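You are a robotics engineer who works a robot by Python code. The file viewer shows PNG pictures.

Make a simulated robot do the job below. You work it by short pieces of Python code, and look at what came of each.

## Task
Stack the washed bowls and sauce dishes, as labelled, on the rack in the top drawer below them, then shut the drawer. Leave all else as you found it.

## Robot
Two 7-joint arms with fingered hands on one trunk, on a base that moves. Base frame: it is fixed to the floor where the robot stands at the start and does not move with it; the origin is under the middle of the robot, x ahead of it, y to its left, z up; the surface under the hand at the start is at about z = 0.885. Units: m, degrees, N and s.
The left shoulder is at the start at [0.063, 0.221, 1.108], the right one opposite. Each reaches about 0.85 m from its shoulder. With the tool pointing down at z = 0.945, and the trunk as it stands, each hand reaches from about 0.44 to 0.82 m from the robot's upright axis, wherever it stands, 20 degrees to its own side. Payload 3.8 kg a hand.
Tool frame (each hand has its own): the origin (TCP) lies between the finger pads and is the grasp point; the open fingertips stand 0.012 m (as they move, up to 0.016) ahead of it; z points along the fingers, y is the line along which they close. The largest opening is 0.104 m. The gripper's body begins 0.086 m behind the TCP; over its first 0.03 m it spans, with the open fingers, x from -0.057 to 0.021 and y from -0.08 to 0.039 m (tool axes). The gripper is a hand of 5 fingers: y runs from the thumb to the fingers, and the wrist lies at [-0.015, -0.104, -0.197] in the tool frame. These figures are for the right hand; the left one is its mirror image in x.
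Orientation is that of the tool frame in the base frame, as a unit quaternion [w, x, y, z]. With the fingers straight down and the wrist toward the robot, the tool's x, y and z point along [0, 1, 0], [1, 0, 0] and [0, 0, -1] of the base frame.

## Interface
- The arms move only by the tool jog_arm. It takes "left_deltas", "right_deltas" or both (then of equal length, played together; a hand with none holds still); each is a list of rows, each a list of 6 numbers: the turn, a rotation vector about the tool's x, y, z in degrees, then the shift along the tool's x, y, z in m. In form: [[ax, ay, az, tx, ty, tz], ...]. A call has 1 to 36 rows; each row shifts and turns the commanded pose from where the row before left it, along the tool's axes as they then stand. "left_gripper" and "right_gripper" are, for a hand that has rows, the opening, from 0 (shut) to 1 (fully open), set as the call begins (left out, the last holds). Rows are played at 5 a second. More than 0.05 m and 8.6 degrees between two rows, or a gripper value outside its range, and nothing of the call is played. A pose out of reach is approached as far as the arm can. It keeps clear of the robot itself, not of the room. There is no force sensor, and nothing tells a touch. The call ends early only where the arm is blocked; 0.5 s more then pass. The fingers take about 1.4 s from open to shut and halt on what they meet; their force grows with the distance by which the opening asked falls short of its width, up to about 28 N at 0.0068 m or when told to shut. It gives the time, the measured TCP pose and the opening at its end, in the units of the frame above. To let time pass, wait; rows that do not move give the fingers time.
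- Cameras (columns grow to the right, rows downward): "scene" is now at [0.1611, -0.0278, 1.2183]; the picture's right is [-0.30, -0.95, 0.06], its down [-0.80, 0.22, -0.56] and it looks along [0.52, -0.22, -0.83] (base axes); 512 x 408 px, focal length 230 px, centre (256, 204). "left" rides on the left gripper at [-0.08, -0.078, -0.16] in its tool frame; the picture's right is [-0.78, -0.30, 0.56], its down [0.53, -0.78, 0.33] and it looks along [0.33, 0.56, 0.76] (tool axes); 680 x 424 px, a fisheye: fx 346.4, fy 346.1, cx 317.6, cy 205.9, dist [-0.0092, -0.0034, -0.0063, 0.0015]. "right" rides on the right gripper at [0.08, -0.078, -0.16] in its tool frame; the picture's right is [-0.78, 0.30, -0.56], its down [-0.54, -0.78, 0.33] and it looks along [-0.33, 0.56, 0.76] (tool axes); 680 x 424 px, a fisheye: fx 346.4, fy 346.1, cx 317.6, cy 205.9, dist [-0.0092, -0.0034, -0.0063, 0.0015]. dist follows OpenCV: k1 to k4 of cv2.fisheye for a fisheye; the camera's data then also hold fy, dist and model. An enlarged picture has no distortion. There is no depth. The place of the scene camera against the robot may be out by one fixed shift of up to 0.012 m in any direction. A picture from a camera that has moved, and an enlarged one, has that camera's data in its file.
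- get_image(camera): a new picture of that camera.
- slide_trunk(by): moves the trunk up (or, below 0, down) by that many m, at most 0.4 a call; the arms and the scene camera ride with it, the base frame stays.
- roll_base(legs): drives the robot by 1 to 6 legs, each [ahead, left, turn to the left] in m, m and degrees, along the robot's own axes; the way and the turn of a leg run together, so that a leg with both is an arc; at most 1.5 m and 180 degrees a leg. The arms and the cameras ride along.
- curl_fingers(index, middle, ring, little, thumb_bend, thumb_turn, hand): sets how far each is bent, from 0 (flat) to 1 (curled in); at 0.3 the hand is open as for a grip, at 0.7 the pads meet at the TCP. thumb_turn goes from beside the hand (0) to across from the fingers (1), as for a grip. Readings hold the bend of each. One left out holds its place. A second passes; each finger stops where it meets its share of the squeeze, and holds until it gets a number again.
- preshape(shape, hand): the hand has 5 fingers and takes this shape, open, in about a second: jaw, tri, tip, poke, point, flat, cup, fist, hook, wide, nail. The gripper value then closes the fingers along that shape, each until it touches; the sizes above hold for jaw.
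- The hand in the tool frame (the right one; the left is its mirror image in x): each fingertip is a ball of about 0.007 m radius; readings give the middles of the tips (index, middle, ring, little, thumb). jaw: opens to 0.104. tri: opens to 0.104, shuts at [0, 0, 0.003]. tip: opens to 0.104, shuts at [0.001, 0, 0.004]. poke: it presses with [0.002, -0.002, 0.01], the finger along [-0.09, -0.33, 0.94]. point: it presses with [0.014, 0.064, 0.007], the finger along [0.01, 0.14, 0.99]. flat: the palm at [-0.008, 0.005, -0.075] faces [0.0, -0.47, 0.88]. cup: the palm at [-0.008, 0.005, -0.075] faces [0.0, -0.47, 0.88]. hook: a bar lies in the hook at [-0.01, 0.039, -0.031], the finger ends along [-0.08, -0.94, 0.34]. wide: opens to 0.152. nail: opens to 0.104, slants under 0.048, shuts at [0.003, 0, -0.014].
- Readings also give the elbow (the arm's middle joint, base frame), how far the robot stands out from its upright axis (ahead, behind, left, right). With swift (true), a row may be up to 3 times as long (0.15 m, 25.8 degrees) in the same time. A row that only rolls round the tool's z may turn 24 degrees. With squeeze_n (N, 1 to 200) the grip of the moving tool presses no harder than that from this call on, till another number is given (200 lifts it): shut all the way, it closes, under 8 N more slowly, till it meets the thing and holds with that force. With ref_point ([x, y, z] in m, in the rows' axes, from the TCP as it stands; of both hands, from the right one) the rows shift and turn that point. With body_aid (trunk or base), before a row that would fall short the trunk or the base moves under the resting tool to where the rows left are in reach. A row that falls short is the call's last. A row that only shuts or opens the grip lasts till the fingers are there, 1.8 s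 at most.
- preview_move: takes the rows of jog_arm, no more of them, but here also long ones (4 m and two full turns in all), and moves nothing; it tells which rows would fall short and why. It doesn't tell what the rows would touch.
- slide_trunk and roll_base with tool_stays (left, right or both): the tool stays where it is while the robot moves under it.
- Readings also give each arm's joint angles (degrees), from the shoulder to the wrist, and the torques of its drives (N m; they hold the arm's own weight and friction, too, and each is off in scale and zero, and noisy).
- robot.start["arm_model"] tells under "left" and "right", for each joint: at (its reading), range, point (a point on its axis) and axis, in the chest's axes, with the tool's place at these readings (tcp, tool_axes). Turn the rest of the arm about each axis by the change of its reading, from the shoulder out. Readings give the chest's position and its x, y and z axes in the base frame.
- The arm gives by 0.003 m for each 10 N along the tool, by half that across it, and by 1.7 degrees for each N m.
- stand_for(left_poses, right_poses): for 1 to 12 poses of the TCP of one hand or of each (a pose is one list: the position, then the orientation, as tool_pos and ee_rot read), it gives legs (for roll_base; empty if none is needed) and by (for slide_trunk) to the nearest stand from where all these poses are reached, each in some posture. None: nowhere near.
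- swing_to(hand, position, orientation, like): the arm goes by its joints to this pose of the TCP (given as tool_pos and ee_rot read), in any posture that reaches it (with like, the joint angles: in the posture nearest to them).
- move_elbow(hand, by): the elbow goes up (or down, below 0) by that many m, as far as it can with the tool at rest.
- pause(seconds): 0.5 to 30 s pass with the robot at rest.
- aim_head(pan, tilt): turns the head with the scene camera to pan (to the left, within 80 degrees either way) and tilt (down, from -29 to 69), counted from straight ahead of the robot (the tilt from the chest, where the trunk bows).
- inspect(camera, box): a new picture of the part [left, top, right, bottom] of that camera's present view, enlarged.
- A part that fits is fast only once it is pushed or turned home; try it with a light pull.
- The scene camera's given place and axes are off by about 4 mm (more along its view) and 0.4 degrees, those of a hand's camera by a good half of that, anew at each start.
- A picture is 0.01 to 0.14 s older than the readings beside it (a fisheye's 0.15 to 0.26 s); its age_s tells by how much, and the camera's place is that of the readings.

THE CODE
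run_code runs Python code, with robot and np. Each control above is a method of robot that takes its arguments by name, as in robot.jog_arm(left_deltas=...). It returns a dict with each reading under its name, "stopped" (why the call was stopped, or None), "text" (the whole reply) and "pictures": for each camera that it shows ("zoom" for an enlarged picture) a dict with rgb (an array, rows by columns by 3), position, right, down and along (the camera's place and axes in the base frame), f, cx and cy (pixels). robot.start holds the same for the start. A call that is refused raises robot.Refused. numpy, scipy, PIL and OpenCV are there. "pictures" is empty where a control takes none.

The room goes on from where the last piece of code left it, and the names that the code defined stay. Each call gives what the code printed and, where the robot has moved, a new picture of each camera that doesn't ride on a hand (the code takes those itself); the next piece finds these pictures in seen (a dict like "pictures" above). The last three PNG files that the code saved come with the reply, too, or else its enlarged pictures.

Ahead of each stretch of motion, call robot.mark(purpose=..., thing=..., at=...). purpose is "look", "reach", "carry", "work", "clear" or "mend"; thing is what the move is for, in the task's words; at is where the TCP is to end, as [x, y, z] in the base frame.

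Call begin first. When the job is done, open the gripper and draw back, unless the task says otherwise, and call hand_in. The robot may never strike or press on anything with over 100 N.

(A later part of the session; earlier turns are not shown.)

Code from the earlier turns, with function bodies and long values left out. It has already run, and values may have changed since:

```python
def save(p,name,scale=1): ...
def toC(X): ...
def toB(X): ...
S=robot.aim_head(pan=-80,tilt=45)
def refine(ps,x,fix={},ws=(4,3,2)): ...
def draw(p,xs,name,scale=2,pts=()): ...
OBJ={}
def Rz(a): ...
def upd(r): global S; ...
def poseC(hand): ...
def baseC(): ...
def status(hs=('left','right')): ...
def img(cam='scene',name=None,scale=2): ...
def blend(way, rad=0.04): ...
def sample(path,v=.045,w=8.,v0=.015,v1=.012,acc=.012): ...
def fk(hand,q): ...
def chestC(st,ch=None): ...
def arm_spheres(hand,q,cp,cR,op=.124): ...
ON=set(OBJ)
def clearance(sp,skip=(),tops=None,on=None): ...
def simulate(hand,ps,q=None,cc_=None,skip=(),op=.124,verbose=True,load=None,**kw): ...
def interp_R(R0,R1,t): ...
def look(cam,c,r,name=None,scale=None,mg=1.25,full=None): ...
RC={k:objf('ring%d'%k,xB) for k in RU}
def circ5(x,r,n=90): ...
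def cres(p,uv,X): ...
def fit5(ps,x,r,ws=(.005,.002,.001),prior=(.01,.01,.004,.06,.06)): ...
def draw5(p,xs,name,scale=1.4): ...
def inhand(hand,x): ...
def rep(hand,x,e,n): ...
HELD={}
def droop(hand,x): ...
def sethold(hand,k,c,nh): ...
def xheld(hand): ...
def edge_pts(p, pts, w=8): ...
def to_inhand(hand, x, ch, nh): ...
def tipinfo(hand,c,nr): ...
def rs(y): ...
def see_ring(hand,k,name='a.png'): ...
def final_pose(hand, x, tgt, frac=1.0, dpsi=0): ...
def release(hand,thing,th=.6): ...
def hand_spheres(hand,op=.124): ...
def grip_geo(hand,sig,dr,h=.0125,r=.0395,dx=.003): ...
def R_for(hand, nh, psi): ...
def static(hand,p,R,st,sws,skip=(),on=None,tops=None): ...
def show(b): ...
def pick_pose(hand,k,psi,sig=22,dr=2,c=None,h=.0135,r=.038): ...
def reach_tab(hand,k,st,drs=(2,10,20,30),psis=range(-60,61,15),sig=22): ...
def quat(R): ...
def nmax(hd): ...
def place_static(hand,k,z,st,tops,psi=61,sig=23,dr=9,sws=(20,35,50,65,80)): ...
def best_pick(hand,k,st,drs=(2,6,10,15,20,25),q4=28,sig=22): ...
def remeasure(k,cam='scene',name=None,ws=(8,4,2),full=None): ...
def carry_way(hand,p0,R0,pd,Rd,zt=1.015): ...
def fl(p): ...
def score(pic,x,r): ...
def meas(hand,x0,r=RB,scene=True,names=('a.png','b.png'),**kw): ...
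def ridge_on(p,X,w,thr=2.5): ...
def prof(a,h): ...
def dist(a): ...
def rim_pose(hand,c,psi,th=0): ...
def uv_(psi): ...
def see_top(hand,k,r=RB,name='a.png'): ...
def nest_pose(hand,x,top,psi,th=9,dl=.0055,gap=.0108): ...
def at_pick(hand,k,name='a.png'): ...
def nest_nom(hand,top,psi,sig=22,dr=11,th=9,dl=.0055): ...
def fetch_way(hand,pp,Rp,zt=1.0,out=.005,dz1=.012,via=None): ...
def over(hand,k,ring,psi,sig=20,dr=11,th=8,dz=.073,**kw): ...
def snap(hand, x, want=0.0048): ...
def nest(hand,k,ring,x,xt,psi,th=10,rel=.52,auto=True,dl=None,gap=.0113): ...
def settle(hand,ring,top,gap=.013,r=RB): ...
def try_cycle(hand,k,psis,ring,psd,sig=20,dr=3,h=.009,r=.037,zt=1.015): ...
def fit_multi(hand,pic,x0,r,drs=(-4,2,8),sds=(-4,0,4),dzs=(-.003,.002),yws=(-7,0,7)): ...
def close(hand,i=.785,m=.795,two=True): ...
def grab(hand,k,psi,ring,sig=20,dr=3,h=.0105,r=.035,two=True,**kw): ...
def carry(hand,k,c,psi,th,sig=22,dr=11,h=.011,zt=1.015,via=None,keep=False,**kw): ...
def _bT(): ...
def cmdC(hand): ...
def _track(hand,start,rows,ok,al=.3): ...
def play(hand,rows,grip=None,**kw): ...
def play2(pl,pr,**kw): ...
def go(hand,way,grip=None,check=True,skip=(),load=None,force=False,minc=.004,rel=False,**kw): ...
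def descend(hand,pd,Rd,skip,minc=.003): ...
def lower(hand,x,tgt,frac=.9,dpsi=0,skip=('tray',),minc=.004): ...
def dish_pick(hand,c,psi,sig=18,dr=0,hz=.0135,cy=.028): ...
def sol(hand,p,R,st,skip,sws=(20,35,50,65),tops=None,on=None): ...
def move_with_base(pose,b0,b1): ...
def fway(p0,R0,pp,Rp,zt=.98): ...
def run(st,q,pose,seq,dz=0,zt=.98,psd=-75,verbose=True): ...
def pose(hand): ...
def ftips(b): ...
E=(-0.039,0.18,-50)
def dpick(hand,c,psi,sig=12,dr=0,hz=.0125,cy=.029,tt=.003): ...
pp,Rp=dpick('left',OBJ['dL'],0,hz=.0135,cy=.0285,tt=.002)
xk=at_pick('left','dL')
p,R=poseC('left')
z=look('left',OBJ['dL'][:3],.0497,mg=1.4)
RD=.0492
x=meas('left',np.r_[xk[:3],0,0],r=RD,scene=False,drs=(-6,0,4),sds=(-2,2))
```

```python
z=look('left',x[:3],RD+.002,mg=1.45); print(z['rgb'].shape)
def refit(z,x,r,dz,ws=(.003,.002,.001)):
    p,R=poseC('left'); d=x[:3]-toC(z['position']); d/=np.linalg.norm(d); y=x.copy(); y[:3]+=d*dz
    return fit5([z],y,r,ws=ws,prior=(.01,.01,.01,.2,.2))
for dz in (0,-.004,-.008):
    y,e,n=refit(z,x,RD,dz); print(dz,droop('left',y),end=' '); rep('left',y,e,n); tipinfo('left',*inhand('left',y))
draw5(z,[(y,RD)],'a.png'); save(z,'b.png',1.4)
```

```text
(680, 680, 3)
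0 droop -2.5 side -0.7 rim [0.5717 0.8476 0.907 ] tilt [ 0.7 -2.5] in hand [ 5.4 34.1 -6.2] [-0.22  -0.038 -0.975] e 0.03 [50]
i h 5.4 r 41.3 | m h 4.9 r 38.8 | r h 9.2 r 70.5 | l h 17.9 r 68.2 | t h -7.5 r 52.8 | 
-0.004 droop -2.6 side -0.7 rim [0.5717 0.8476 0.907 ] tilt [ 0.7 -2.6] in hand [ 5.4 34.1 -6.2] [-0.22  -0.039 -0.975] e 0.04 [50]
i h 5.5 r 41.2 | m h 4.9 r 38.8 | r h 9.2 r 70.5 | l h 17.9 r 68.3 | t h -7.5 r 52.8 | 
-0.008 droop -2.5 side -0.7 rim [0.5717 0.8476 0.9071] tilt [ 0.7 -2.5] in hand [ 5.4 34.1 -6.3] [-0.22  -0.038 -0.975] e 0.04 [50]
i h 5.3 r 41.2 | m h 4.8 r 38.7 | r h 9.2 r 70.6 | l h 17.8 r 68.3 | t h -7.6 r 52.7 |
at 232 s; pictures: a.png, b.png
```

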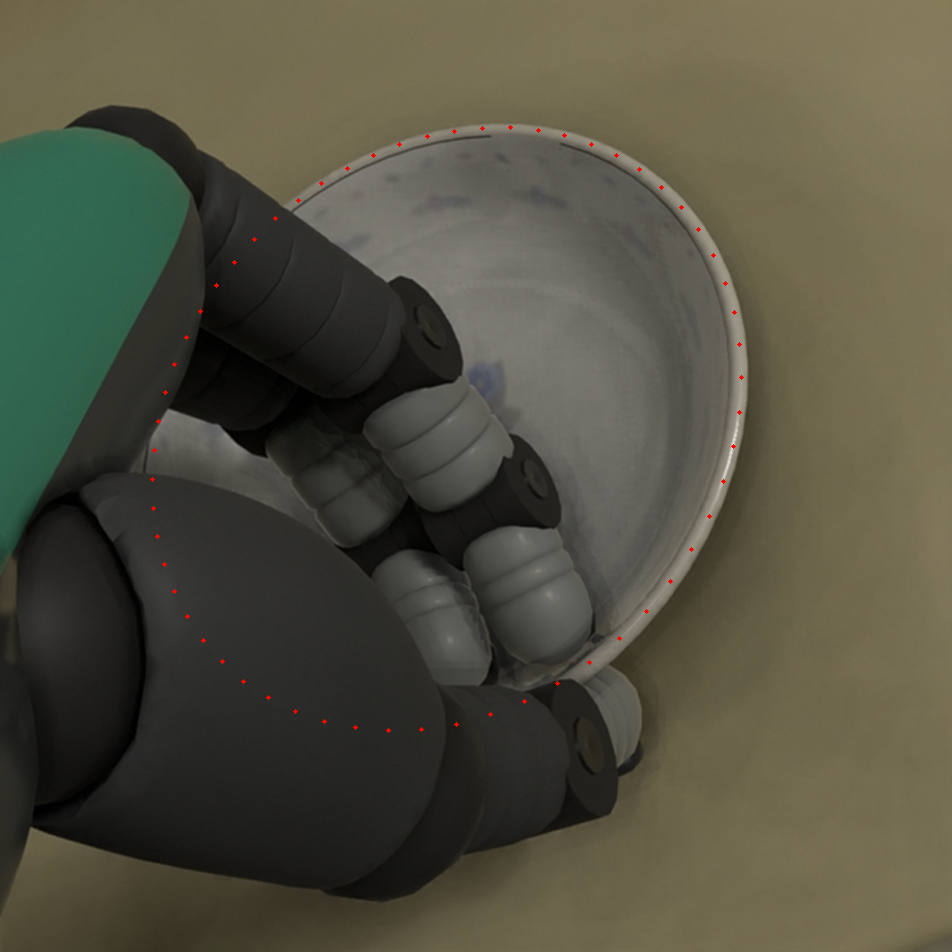

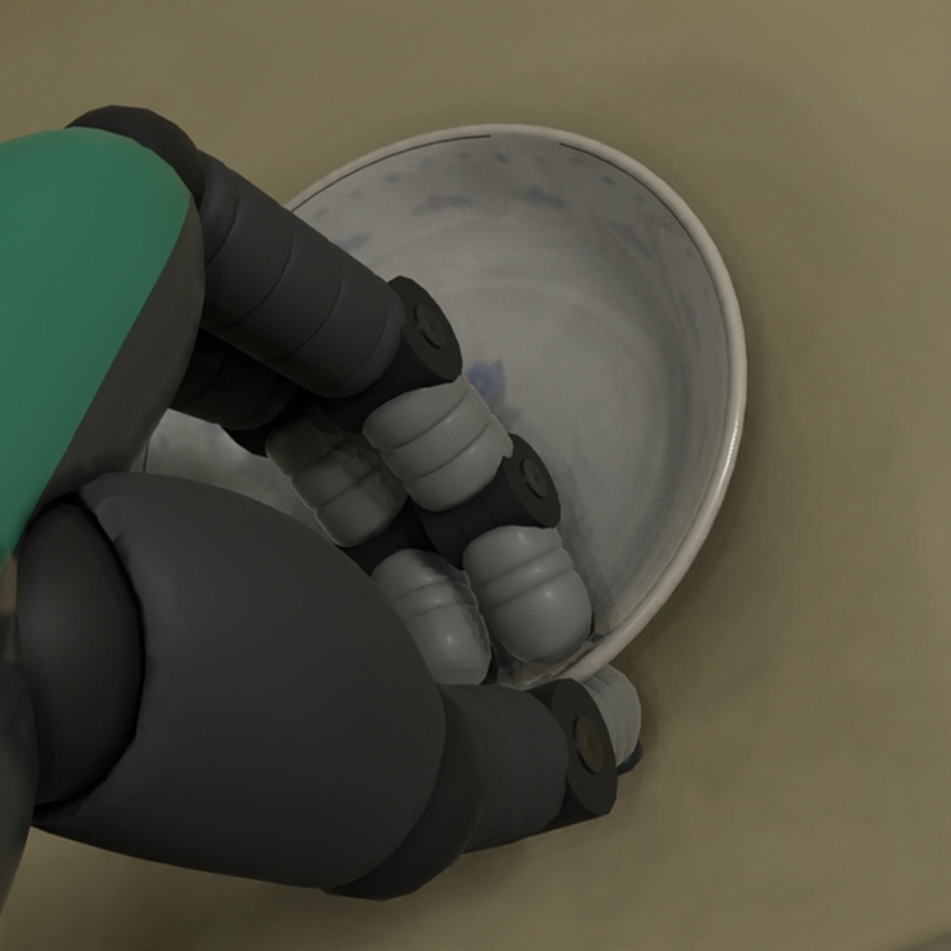

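```python
uv=ridge_on(z,circ5(y,RD),4); print(len(uv))
g=np.asarray(z['rgb'],float)[...,2]; print(g[322,96:115].round()); print(g[330,96:115].round())
uvm=np.array([[142.5,452],[141,466]])/1.4
from scipy.optimize import least_squares
s_=z['f']/np.linalg.norm(toB(y[:3])-z['position'])
uvr=uv[uv[:,0]>205]
for a0 in (-20,-10,0,10,20,30):
  for b0 in (-15,0,15):
    x0=np.r_[y[:3],np.radians(b0),np.radians(a0)]
    s=least_squares(lambda v:np.r_[cres(z,uvr,circ5(v,RD,180)),3*cres(z,uvm,circ5(v,RD,180))]/s_/.00025,x0,loss='cauchy',x_scale=[.001]*3+[.02]*2)
    print(a0,b0,s.x[:3].round(4),np.degrees(s.x[3:]).round(1),'cost %.1f'%s.cost,np.abs(s.fun[-2:]).round(1))
```

```text
50
[35. 35. 40. 44. 45. 51. 65. 66. 41. 48. 74. 78. 77. 77. 77. 78. 79. 81. 79.]
[52. 55. 53. 52. 56. 59. 51. 34. 43. 64. 66. 65. 65. 65. 66. 65. 66. 66. 68.]
-20 -15 [0.5693 0.8475 0.9111] [ 1.1 -0.8] cost 3.0 [0.1 0. ]
-20 0 [0.5693 0.8475 0.9111] [ 1.1 -0.8] cost 3.0 [0.1 0. ]
-20 15 [0.5693 0.8475 0.9111] [ 1.1 -0.8] cost 3.0 [0.1 0. ]
-10 -15 [0.5693 0.8475 0.9111] [ 1.1 -0.8] cost 3.0 [0.1 0. ]
-10 0 [0.5693 0.8475 0.9111] [ 1.1 -0.8] cost 3.0 [0.1 0. ]
-10 15 [0.5693 0.8475 0.9111] [ 1.1 -0.8] cost 3.0 [0.1 0. ]
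0 -15 [0.5693 0.8475 0.9111] [ 1.1 -0.8] cost 3.0 [0.1 0. ]
0 0 [0.5693 0.8475 0.9111] [ 1.1 -0.8] cost 3.0 [0.1 0. ]
0 15 [0.5693 0.8475 0.9111] [ 1.1 -0.8] cost 3.0 [0.1 0. ]
10 -15 [0.5693 0.8475 0.9111] [ 1.1 -0.8] cost 3.0 [0.1 0. ]
10 0 [0.5693 0.8475 0.9111] [ 1.1 -0.8] cost 3.0 [0.1 0. ]
10 15 [0.5693 0.8475 0.9111] [ 1.1 -0.8] cost 3.0 [0.1 0. ]
20 -15 [0.561  0.8437 0.9047] [ 29.1 -62.4] cost 3.0 [0.1 0. ]
20 0 [0.5693 0.8475 0.9111] [ 1.1 -0.8] cost 3.0 [0.1 0. ]
20 15 [0.5693 0.8475 0.9111] [ 1.1 -0.8] cost 3.0 [0.1 0. ]
30 -15 [0.5693 0.8475 0.9111] [ 1.1 -0.8] cost 3.0 [0.1 0. ]
30 0 [0.5693 0.8475 0.9111] [ 1.1 -0.8] cost 3.0 [0.1 0. ]
30 15 [0.5693 0.8475 0.9111] [ 1.1 -0.8] cost 3.0 [0.1 0. ]
at 232 s; pictures: none, as the robot has not moved
```

```python
xd=np.array([0.5693,0.8475,0.9111,np.radians(1.1),np.radians(-.8)])
c,nr=inhand('left',xd); print((c*1000).round(1),nr.round(3)); tipinfo('left',c,nr)
def thr_(hand,x):
    c,nr=inhand(hand,x); d=np.array(S[hand+'_fingertips'][4])-c; hh=d@nr; return .866*np.linalg.norm(d-hh*nr)-.5*hh
TW=thr_('left',xd); print(TW)
def fitD(hand,pic,x,r=RD,ws=(.002,.001),sg=.0003):
    x0=np.array(x,float); x=x0.copy(); s_=pic['f']/np.linalg.norm(toB(x[:3])-pic['position'])
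    for w in ws:
        uv=ridge_on(pic,circ5(x,r),max(2,w*s_))
        s=least_squares(lambda y:np.r_[cres(pic,uv,circ5(y,r,180))/s_/.00025,(thr_(hand,y)-TW)/sg,(y-x0)/[.01,.01,.01,.2,.2]],x,loss='soft_l1',x_scale=[.001]*3+[.02]*2); x=s.x
    print(' D:',droop(hand,x),end=' '); rep(hand,x,float(np.median(abs(s.fun[:-6]))*.25),len(uv)); tipinfo(hand,*inhand(hand,x)); return x
def measD(hand,x0,scene=False,name='a.png',**kw):
    a=look(hand,x0,RD+.002,mg=1.45); x,e,n,sc=fit_multi(hand,a,x0,RD,**kw); print(droop(hand,x),'score %.0f'%sc,end=' '); rep(hand,x,e,n)
    x=fitD(hand,a,x)
    if name: draw5(a,[(x,RD)],name)
    if scene:
        b_=look('scene',x[:3]-[0,0,.008],RD+.002,mg=1.8)
        if b_ is not None:
            try:
                r2=fit5([b_],x,RD,ws=(.004,.002,.001),prior=(.002,.002,.002,.08,.08)); print('  scene',droop(hand,r2[0]),end=' '); rep(hand,*r2); draw5(b_,[(r2[0],RD)],'b.png',2)
            except Exception: save(b_,'b.png',2)
    return x
sethold('left','dL',c,nr); ON.discard('dL')
robot.mark(purpose='carry',thing='sauce dish',at=fl([.335,-.04,.62]))
p,R=cmdC('left'); go('left',[(p+[0,0,.022],R)],skip=('dL','counter'),v=.012,v1=.008,v0=.008)
print(S['left_bend'],np.round(np.array(S['left_fingertips'])[[0,1,4]]*1000,1).tolist()); x=measD('left',xheld('left'),drs=(-10,0,10),sds=(-3,3)); img('left','b.png',1.4)
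```

```text
[  4.5  31.7 -10.2] [-0.226 -0.008 -0.974]
i h 0.2 r 39.1 | m h -0.4 r 36.6 | r h 6.8 r 72.4 | l h 14.7 r 69.5 | t h -13.1 r 50.2 | 
0.05005812877293047
  rows 3 clear 51 cabL sph 28 row 0 | load 9000 None None| err 0.0 | lim j4 40 | dq 1 | q [ 54.  85. -41. 103.  86. -55.  22.] elb [0.11 0.97 1.09]
[0.77, 0.77, 0.0, 0.01, 0.68, 1.0] [[-4.7, -7.4, -7.7], [10.2, -5.0, -9.3], [2.6, -16.9, 5.3]]
droop 12.4 side -2.4 score 44 rim [0.57   0.8483 0.9204] tilt [ 2.5 12.4] in hand [ 5.  32.3 -2.9] [-0.243  0.213 -0.947] e 0.04 [48]
 D: droop 12.3 side -2.8 rim [0.5707 0.8483 0.9195] tilt [ 2.8 12.3] in hand [ 5.1 33.  -2. ] [-0.249  0.211 -0.945] e 0.07 50
i h -0.7 r 42.0 | m h -2.4 r 39.0 | r h 27.6 r 67.9 | l h 30.2 r 66.8 | t h -16.8 r 47.7 |
at 233 s; pictures: scene, a.png, b.png
```

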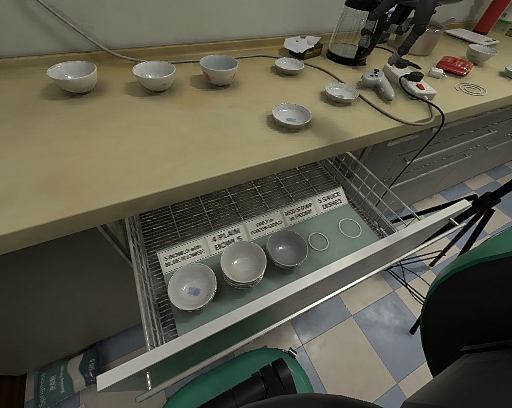

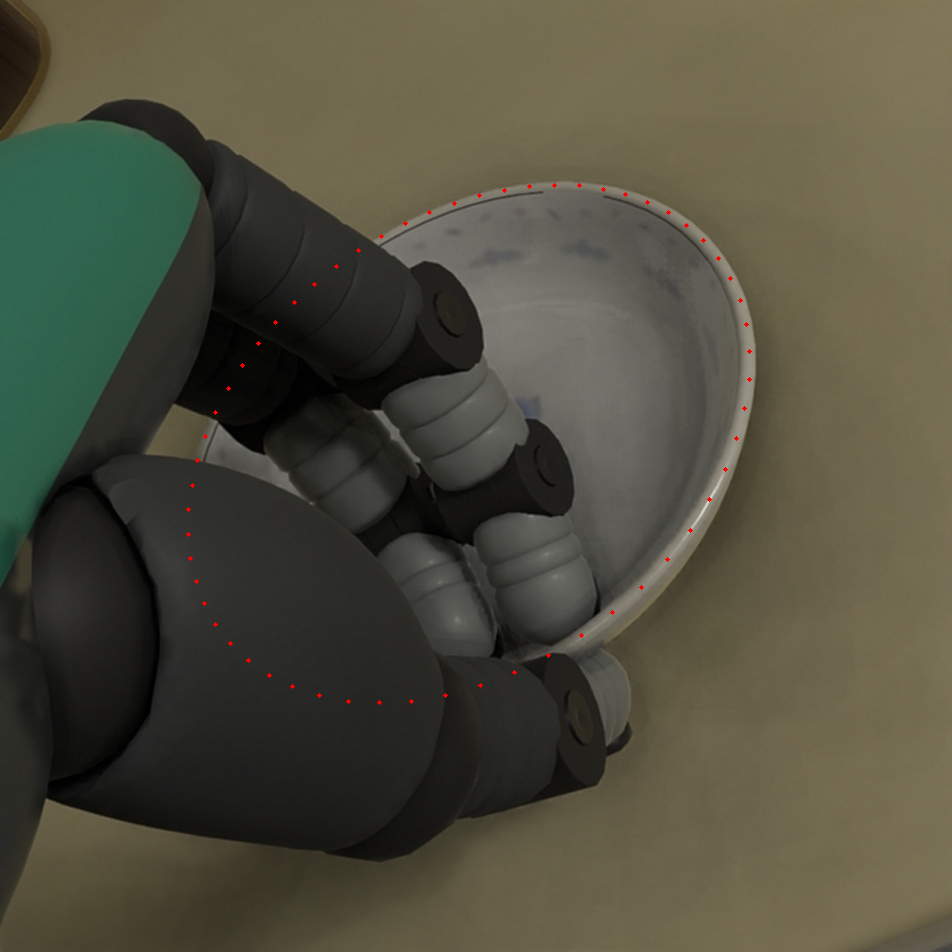

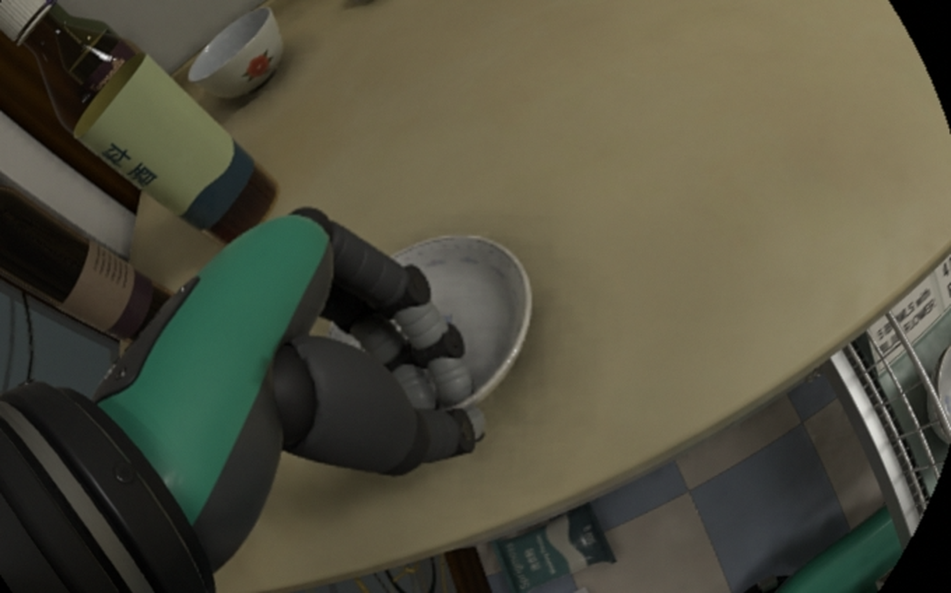

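```python
sethold('left','dL',*inhand('left',x))
p,R=cmdC('left'); go('left',[(p+[0,0,.02],R)],skip=('dL','counter'),v=.012,v1=.008,v0=.008)
print(S['left_bend'],np.round(np.array(S['left_fingertips'])[[0,1,4]]*1000,1).tolist()); x=measD('left',xheld('left'),drs=(-5,0,15),sds=(-3,3))
```

```text
rows 3 clear 72 cabL sph 28 row 0 | load 9000 None None| err 0.0 | lim j4 40 | dq 1 | q [ 56.  85. -40. 103.  86. -58.  22.] elb [0.11 0.97 1.09]
[0.77, 0.77, 0.0, 0.01, 0.68, 1.0] [[-4.7, -7.4, -7.7], [10.2, -5.0, -9.3], [2.6, -16.9, 5.3]]
droop 13.8 side -2.6 score 45 rim [0.5687 0.848  0.9395] tilt [ 2.6 13.8] in hand [ 4.8 30.2 -0.4] [-0.244  0.235 -0.941] e 0.04 [47]
 D: droop 13.6 side -3.0 rim [0.5695 0.848  0.9385] tilt [ 3.  13.6] in hand [ 5.  31.   0.6] [-0.251  0.232 -0.94 ] e 0.06 48
i h 1.3 r 40.5 | m h -0.4 r 37.7 | r h 31.7 r 69.1 | l h 33.7 r 67.9 | t h -14.9 r 45.8 |
at 234 s; pictures: scene, a.png
```

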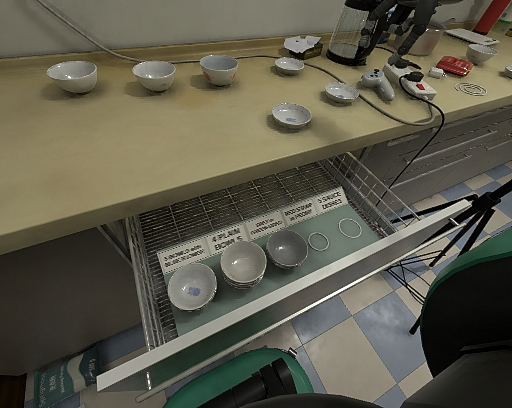

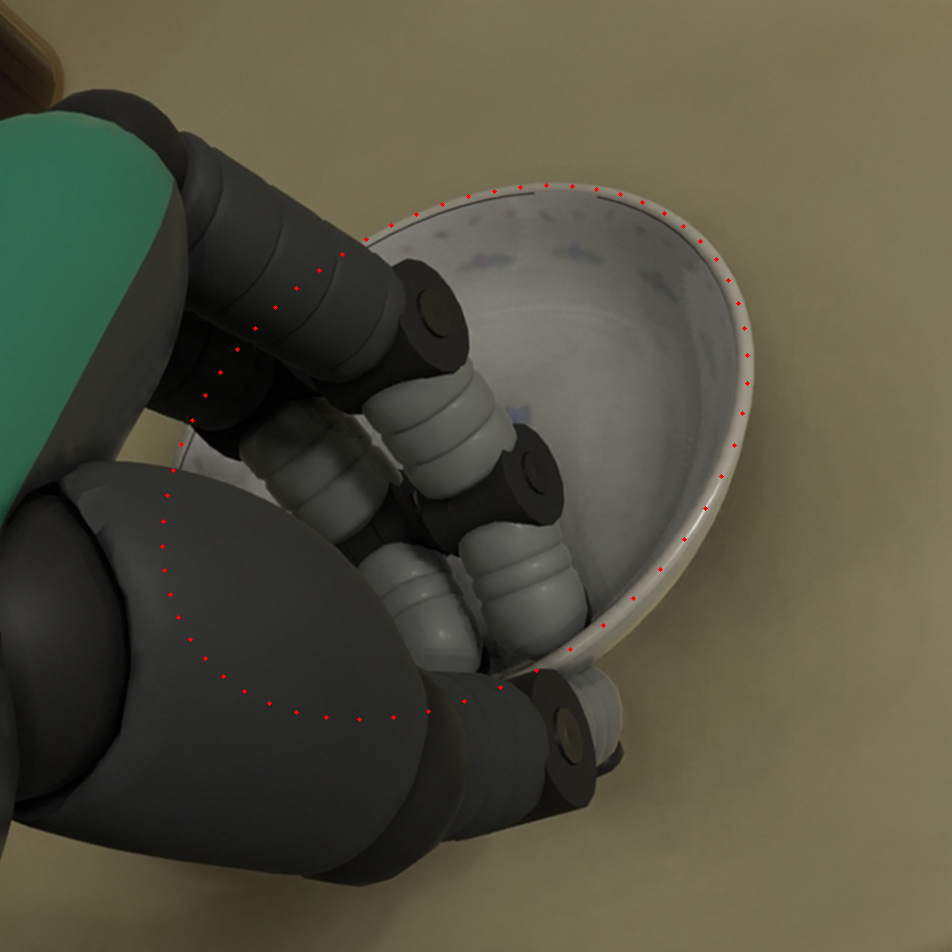

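```python
from PIL import Image
old=np.array(Image.open('b.png').convert('RGB')); now=img('left'); new=np.array(Image.fromarray(np.asarray(now['rgb'],np.uint8)).resize((old.shape[1],old.shape[0]),Image.BICUBIC))
cr=lambda a:np.array(Image.fromarray(a[215:475,310:560]).resize((750,780),Image.BICUBIC))
Image.fromarray(np.hstack([cr(old),cr(new)])).save('c.png')
x1=measD('left',x,drs=(0,),sds=(0,),name=None); upd(robot.pause(seconds=1.5)); x2=measD('left',x,drs=(0,),sds=(0,),name=None); print(S['left_bend'],np.round(np.array(S['left_fingertips'])[[0,1,4]]*1000,1).tolist())
```

```text
droop 13.8 side -2.6 score 45 rim [0.5687 0.848  0.9395] tilt [ 2.6 13.8] in hand [ 4.8 30.2 -0.4] [-0.244  0.236 -0.941] e 0.03 [47]
 D: droop 13.6 side -2.9 rim [0.5693 0.848  0.9386] tilt [ 2.9 13.6] in hand [ 5.  30.9  0.5] [-0.25   0.233 -0.94 ] e 0.07 47
i h 1.2 r 40.3 | m h -0.5 r 37.6 | r h 31.6 r 69.2 | l h 33.7 r 68.0 | t h -15.1 r 45.7 | 
droop 13.8 side -2.6 score 45 rim [0.5688 0.848  0.9393] tilt [ 2.6 13.8] in hand [ 4.9 30.4 -0.3] [-0.244  0.235 -0.941] e 0.05 [47]
 D: droop 13.6 side -2.9 rim [0.5694 0.848  0.9385] tilt [ 2.9 13.6] in hand [ 5.  31.   0.5] [-0.249  0.232 -0.94 ] e 0.07 47
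i h 1.2 r 40.4 | m h -0.4 r 37.6 | r h 31.6 r 69.1 | l h 33.7 r 67.9 | t h -15.0 r 45.8 | 
[0.77, 0.77, 0.0, 0.01, 0.68, 1.0] [[-4.7, -7.4, -7.7], [10.2, -5.0, -9.3], [2.6, -16.9, 5.3]]
at 235 s; pictures: scene, c.png
```

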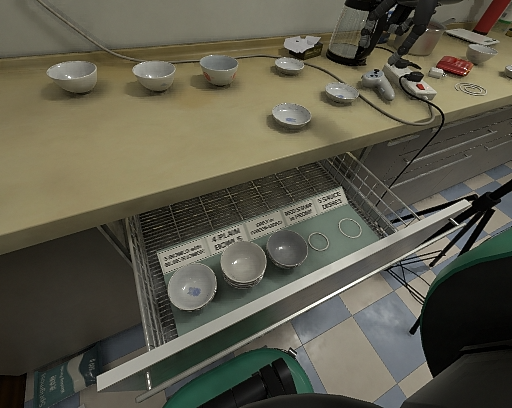

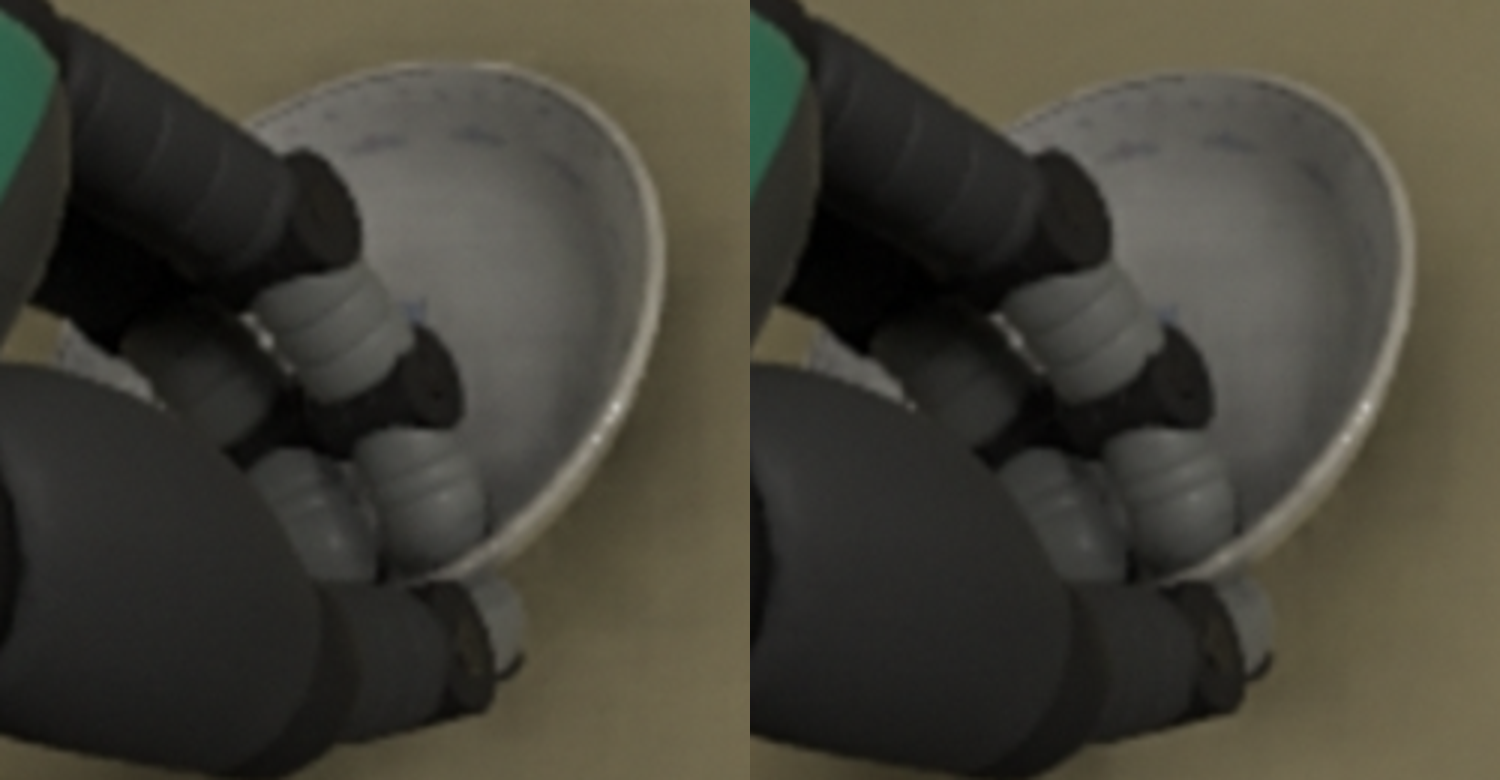

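```python
x=x2; sethold('left','dL',*inhand('left',x))
p,R=cmdC('left'); up=(np.r_[p[:2],.99],R)
ps=sample(blend([(p,R),up])); q1=simulate('left',ps,skip=('dL',))[0]
b0=baseC(); b1=np.array([-.12,.38,-50.]); Ev=np.array(E,float)
def base_path(b0,leg,n=20):
    out=[]
    for t in np.linspace(0,1,n):
        w=np.radians(leg[2])*t; d=np.array(leg[:2])*t
        if abs(w)>1e-5: d=np.array([[np.sin(w),-(1-np.cos(w))],[1-np.cos(w),np.sin(w)]])/w@d
        out.append(np.r_[b0[:2]+Rz(b0[2])[:2,:2]@d,b0[2]+leg[2]*t])
    return out
def leg_from(b,n,u,hd):
    d=Rz(-b[2])[:2,:2]@(np.array([n,u])-b[:2]); w=np.radians(hd-b[2])
    if abs(w)>1e-4: d=np.linalg.solve(np.array([[np.sin(w),-(1-np.cos(w))],[1-np.cos(w),np.sin(w)]])/w,d)
    return [float(d[0]),float(d[1]),float(np.degrees(w))]
def check_roll(pts,ql=None,qr=None,b=None,skip=()):
    b=baseC() if b is None else np.array(b,float); legs=[]; 
    for pt in pts:
        lg=leg_from(b,*pt); legs.append(lg); W={}; mg=9
        for bb in base_path(b,lg):
            if -.45<bb[1]<.85: mg=min(mg,nmax(bb[2])-bb[0])
            cp,cR=chestC(bb)
            for hd,q in (('left',ql),('right',qr)):
                q=np.array(S[hd+'_joint angles'] if q is None else q,float); c=clearance(arm_spheres(hd,q,cp,cR),skip=skip)
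                if hd in HELD:
                    P,Rr=fk(hd,q)[:2]; L=HELD[hd]['load']; c2=clearance(np.c_[(L[:,:3]@Rr.T+P)@cR.T+cp,L[:,3]],skip=skip)
                    if c2[0]<c[0]: c=(c2[0],c2[1],'load')
                if hd not in W or c[0]<W[hd][0]: W[hd]=c
        print(np.round(lg,3),'drawer margin %.0f'%(mg*1000),{k:(round(v[0]*1000),v[1],v[2]) for k,v in W.items()}); b=np.array(pt,float)
    return legs
legs=check_roll([b1,Ev],ql=q1)
pe=move_with_base(up,b0,Ev); print(pe[0])
for psi in (-85,-78,-70):
    Rd=Rz(psi)@R; pd=np.array([.361,-.067,.72])-Rd@HELD['left']['c']; pf=pd.copy(); pf[2]=.6185
    ps=sample(blend([pe,(np.r_[pd[:2],.985],interp_R(pe[1],Rd,.93),.085),(np.r_[pd[:2],.83],Rd,.02),(pf,Rd)]),v=.04); simulate('left',ps,q=q1,cc_=chestC(Ev),skip=('tray',),load=HELD['left']['load'])
```

```text
rows 4 clear 50 counter sph 28 row 0 | load 9000 None None| err 0.1 | lim j4 40 | dq 3 | q [ 61.  83. -36. 102.  87. -67.  22.] elb [0.12 0.97 1.09]
[ -0.072  -0.126 -48.841] drawer margin -4 {'left': (59, 'dA', 'load'), 'right': (118, 'pole', np.int64(38))}
[ 0.205 -0.067  0.   ] drawer margin -0 {'left': (40, 'dA', 'load'), 'right': (220, 'pole', np.int64(35))}
[0.6065 0.0236 0.99  ]
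  rows 18 clear 27 sideR sph 35 row 15 | load 46 sideR 13| err 0.1 | lim j4 11 | dq 5 | q [ 33.  59. -62. 104.  57. -29.   9.] elb [0.4  0.37 0.95]
  rows 18 clear 27 panel sph 17 row 17 | load 47 sideR 13| err 0.1 | lim j4 8 | dq 6 | q [ 31.  59. -62. 107.  42. -29.  28.] elb [0.4  0.37 0.95]
  rows 18 clear 14 panel sph 17 row 17 | load 46 sideR 13| err 0.1 | lim j4 5 | dq 7 | q [ 30.  59. -62. 110.  27. -32.  47.] elb [0.4  0.37 0.95]
at 235 s; pictures: none, as the robot has not moved
```

```python
robot.mark(purpose='carry',thing='sauce dish',at=fl([.355,-.04,.62]))
go('left',[up],skip=('dL',),v=.025,v0=.01)
legs=check_roll([(-.13,.39,-50),E])
upd(robot.roll_base(legs=legs)); upd(robot.aim_head(pan=22,tilt=42)); status()
x=measD('left',xheld('left'),drs=(-3,3),sds=(0,),name='a.png'); img('scene','c.png',2)
```

```text
rows 4 clear 49 counter sph 28 row 0 | load 9000 None None| err 0.1 | lim j4 40 | dq 3 | q [ 61.  83. -36. 102.  87. -67.  22.] elb [0.12 0.97 1.09]
[ -0.086  -0.121 -48.841] drawer margin -3 {'left': (71, 'dA', 'load'), 'right': (126, 'pole', np.int64(38))}
[ 0.219 -0.065  0.   ] drawer margin -0 {'left': (42, 'dA', 'load'), 'right': (220, 'pole', np.int64(35))}
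t 243.2 base [ -0.0385   0.1769 -50.7589] chest [-0.024   0.158   1.1161] stopped None
left [0.6039 0.012  0.9909] y [ 0.64 -0.76 -0.  ] z [-0.16 -0.13 -0.98] open 0.0033 q [60.7, 83.0, -35.2, 102.0, 87.2, -67.2, 21.6] elb [0.43  0.407 1.093]
right [-0.0802 -0.5472  1.0703] y [ 0.77 -0.63  0.13] z [ 0.29  0.16 -0.94] open 0.0572 q [-3.9, 105.8, 19.0, 73.8, 136.9, -62.8, -23.4] elb [-0.354 -0.224  1.188]
droop 12.4 side -2.4 score 39 rim [ 0.6284 -0.0118  0.9847] tilt [11.1  6.2] in hand [ 4.6 34.1  5.3] [-0.242  0.214 -0.947] e 0.09 [50]
 D: droop 13.9 side -2.9 rim [ 0.6264 -0.0097  0.9899] tilt [12.5  6.7] in hand [ 3.3 31.2  0.2] [-0.249  0.238 -0.939] e 0.08 51
i h 0.2 r 40.2 | m h 0.0 r 38.3 | r h 31.3 r 69.7 | l h 33.2 r 69.1 | t h -16.0 r 45.6 |
at 243 s; pictures: scene, a.png, c.png
```

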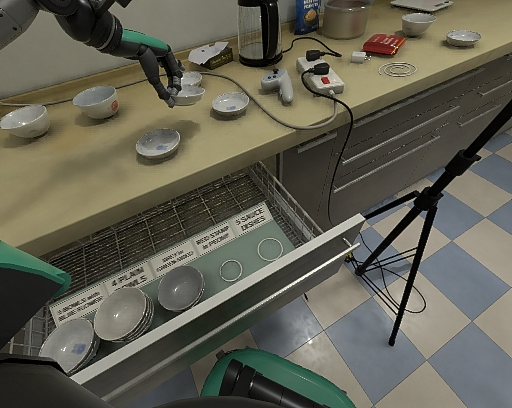

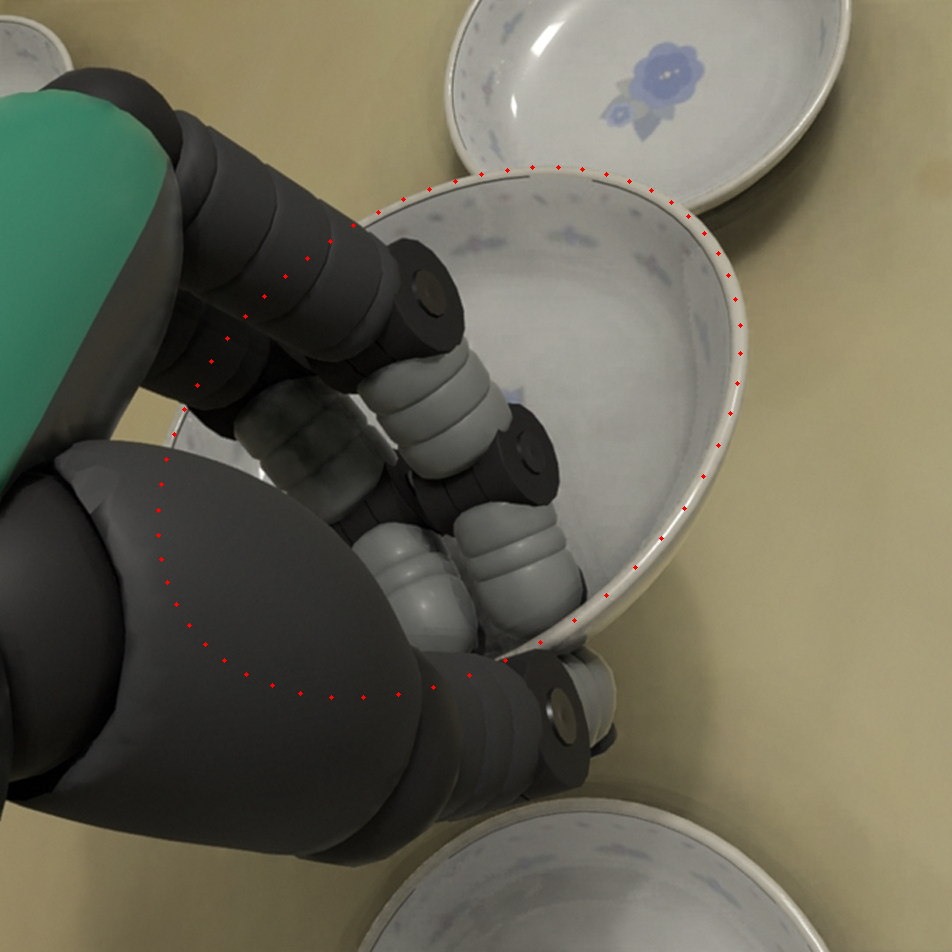

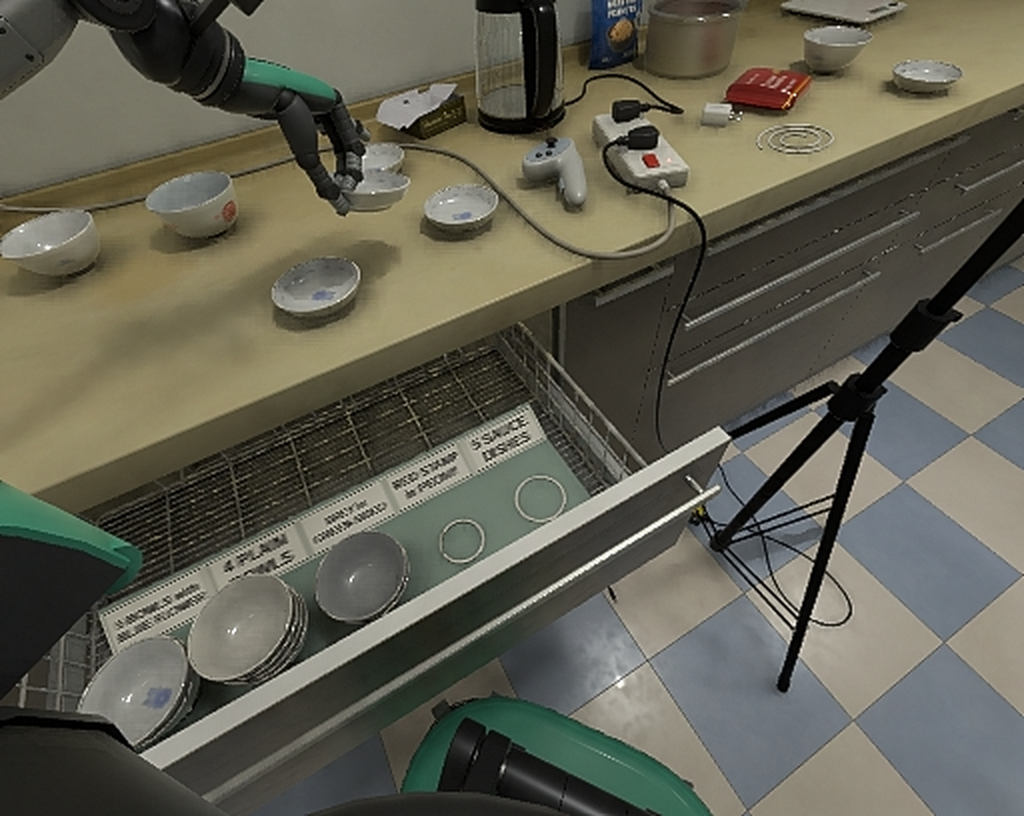

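```python
sethold('left','dL',*inhand('left',x)); HELD['left']['h']=.027
def dcarry(hand,c,psi,th,zt=.985,play_=True,skip=('tray',),**kw):
    p0,R0=cmdC(hand); pd,Rd=rim_pose(hand,c,psi,th)
    way=([(np.r_[p0[:2],zt],R0,.045)] if p0[2]<.95 else [])+[(np.r_[pd[:2],zt],interp_R(R0,Rd,.9),.085),(np.r_[pd[:2],.83],Rd,.02),(pd,Rd)]
    sk=skip+(('counter',) if p0[2]<.95 else ())
    if not play_: return simulate(hand,sample(blend([(p0,R0)]+way),v=.04),skip=sk,load=HELD[hand]['load'])
    return go(hand,way,skip=sk,load=HELD[hand]['load'],v=.04,v0=.01,**kw)
for psi in (-85,-80):
  for th in (3,6): dcarry('left',[.361,-.067,.632],psi,th,play_=False)
```

```text
rows 18 clear 24 counter sph 11 row 13 | load 44 sideR 13| err 0.0 | lim j4 7 | dq 6 | q [ 34.  66. -69. 104.  75.  -9.  -7.] elb [0.41 0.38 0.98]
  rows 18 clear 23 counter sph 11 row 13 | load 44 sideR 13| err 0.0 | lim j4 8 | dq 6 | q [ 32.  65. -65. 105.  70. -15.  -2.] elb [0.41 0.38 0.98]
  rows 18 clear 35 counter sph 6 row 17 | load 45 sideR 13| err 0.1 | lim j4 4 | dq 7 | q [ 29.  65. -65. 107.  41. -10.  28.] elb [0.41 0.38 0.97]
  rows 18 clear 33 sideR sph 35 row 14 | load 45 sideR 13| err 0.1 | lim j4 5 | dq 6 | q [ 30.  65. -64. 107.  47. -15.  23.] elb [0.41 0.38 0.97]
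at 243 s; pictures: none, as the robot has not moved
```

```python
robot.mark(purpose='carry',thing='sauce dish',at=fl([.355,-.04,.62]))
if dcarry('left',[.361,-.067,.675],-82,6):
    status(['left']); x=measD('left',xheld('left'),scene=True,drs=(-3,3),sds=(0,))
    zr=look('left',RC[5][:3],.04,mg=1.3); xr,e,n=refine([zr],RC[5].copy(),{2:RC[5][2],3:RC[5][3]},(14,8,4)); draw(zr,[xr],'c.png',1.3); print(xr,e,n)
```

```text
rows 17 clear 32 sideR sph 35 row 14 | load 45 sideR 13| err 0.1 | lim j4 6 | dq 6 | q [ 32.  70. -62. 114.  56. -18.  18.] elb [0.41 0.39 1.  ]
   track left [-2.   2.7  3.1] [ 0.08  0.08 -0.29]
t 247.1 base [ -0.0385   0.1769 -50.7589] chest [-0.025   0.1593  1.1167] stopped None
left [ 0.3515 -0.034   0.6749] y [ 0.13 -0.98  0.13] z [-0.24 -0.16 -0.96] open 0.0027 q [31.2, 70.0, -61.5, 114.3, 56.2, -18.2, 17.1] elb [0.415 0.393 0.999]
droop 12.2 side 4.4 score 38 rim [ 0.3624 -0.062   0.6784] tilt [11.5  6.1] in hand [ 6.9 29.4 -1.4] [-0.167  0.34  -0.925] e 0.08 [44]
 D: droop 10.1 side 5.3 rim [ 0.3634 -0.0697  0.6684] tilt [9.3 6.6] in hand [ 9.7 35.8  9.2] [-0.155  0.305 -0.94 ] e 0.06 42
i h 5.6 r 47.0 | m h 6.3 r 46.1 | r h 46.6 r 57.1 | l h 49.0 r 56.9 | t h -10.3 r 51.7 | 
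  scene droop 10.2 side 4.7 rim [ 0.3637 -0.0676  0.6698] tilt [9.4 6. ] in hand [ 9.8 33.9  7.4] [-0.166  0.306 -0.937] e 0.11 [58]
[ 0.3629 -0.067   0.6094  0.0353] 1.808626483335011 [24]
at 247 s; pictures: scene, a.png, b.png, c.png
```

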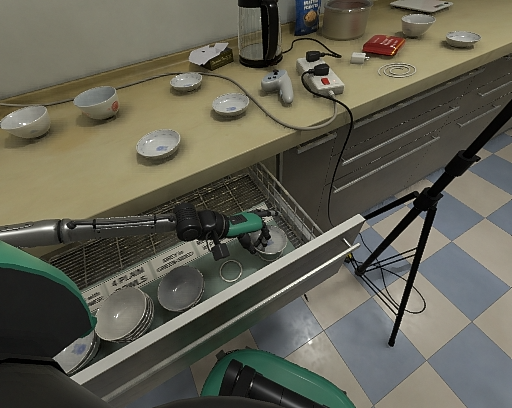

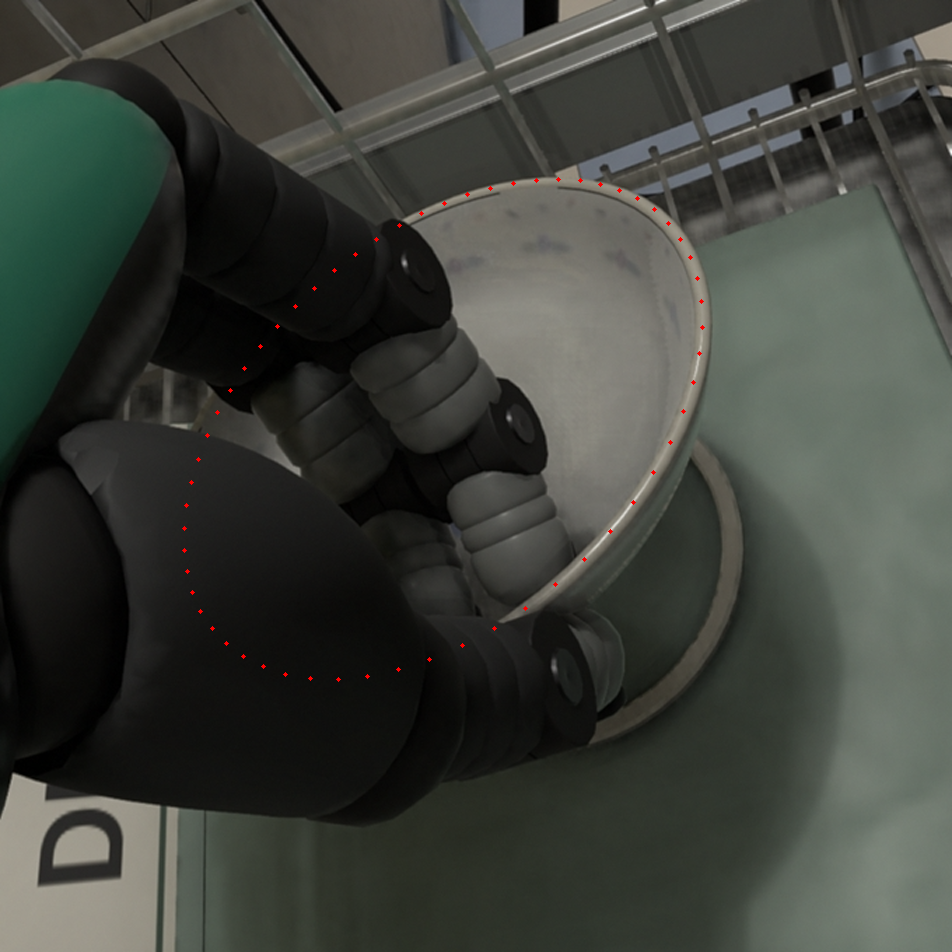

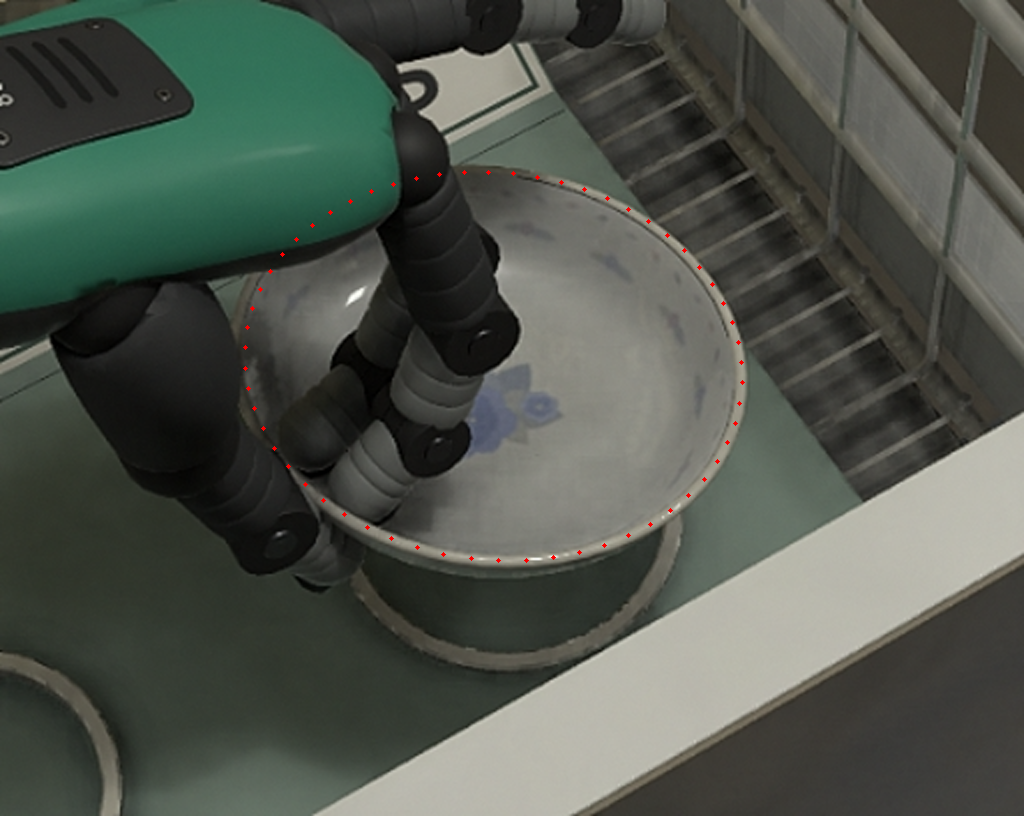

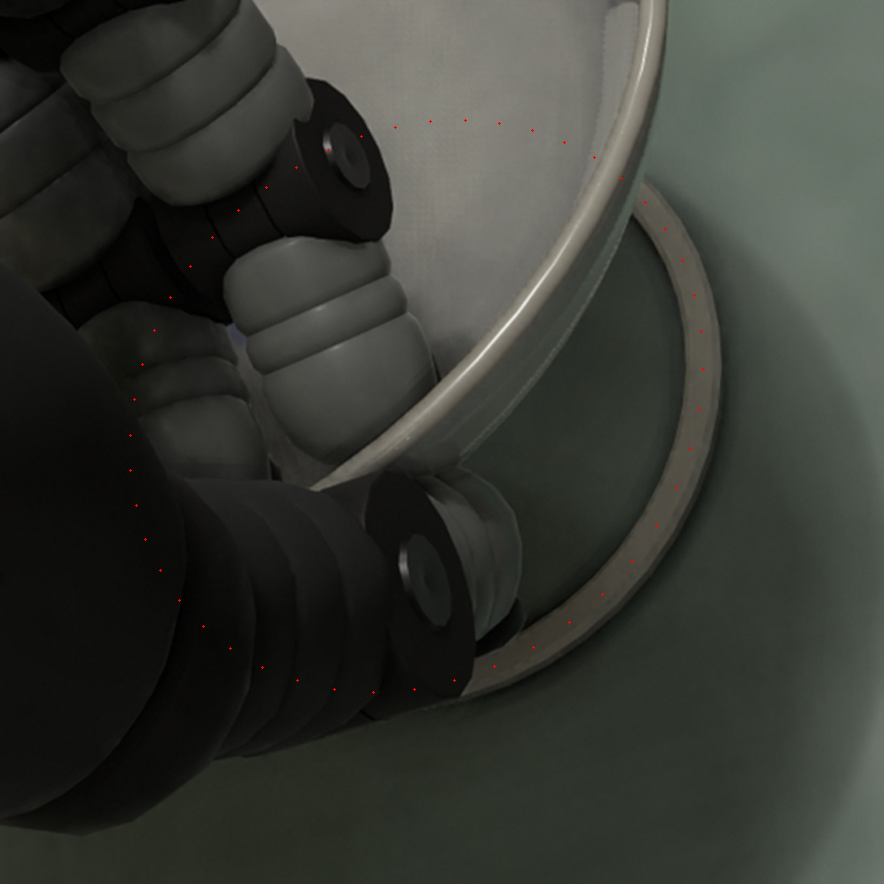

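```python
zs=look('scene',RC[5][:3],.04,mg=1.4); xs,e,n=refine([zs],RC[5].copy(),{2:RC[5][2],3:RC[5][3]},(14,8,4)); print('ring scene',xs,e,n); draw(zs,[xs],'c.png',2)
a=look('left',x,RD+.002,mg=1.45); b_=look('scene',x[:3]-[0,0,.008],RD+.002,mg=1.8)
def nearrim(hand,x,r=RD):
    c,nr=inhand(hand,x); e=np.array([0,1.,0]); e=e-nr*(e@nr); e/=np.linalg.norm(e); return c-r*e
y,e,n=fit5([a,b_],x+[0,.003,.004,0,0],RD,ws=(.003,.0015,.001),prior=(.01,.01,.01,.1,.1)); print(droop('left',y),end=' '); rep('left',y,e,n); tipinfo('left',*inhand('left',y)); print(nearrim('left',y))
draw5(a,[(y,RD)],'a.png'); draw5(b_,[(y,RD)],'b.png',2); print(S['left_bend'],np.round(np.array(S['left_fingertips'])[[0,1,4]]*1000,1).tolist())
```

```text
ring scene [ 0.3612 -0.0674  0.6094  0.0353] 0.4554294627494213 [45]
droop 10.7 side 4.7 rim [ 0.363  -0.0672  0.6717] tilt [10.   6.1] in hand [ 8.7 33.7  5.8] [-0.165  0.316 -0.934] e 0.11 [42, 57]
i h 2.5 r 43.9 | m h 3.0 r 43.1 | r h 44.1 r 59.8 | l h 46.0 r 59.0 | t h -13.5 r 48.5 | 
[ 0.006  -0.013  -0.0096]
[0.77, 0.77, 0.0, 0.01, 0.69, 1.0] [[-5.2, -5.8, -7.8], [10.4, -6.0, -11.2], [-0.1, -15.9, 5.0]]
at 247 s; pictures: c.png, a.png, b.png
```

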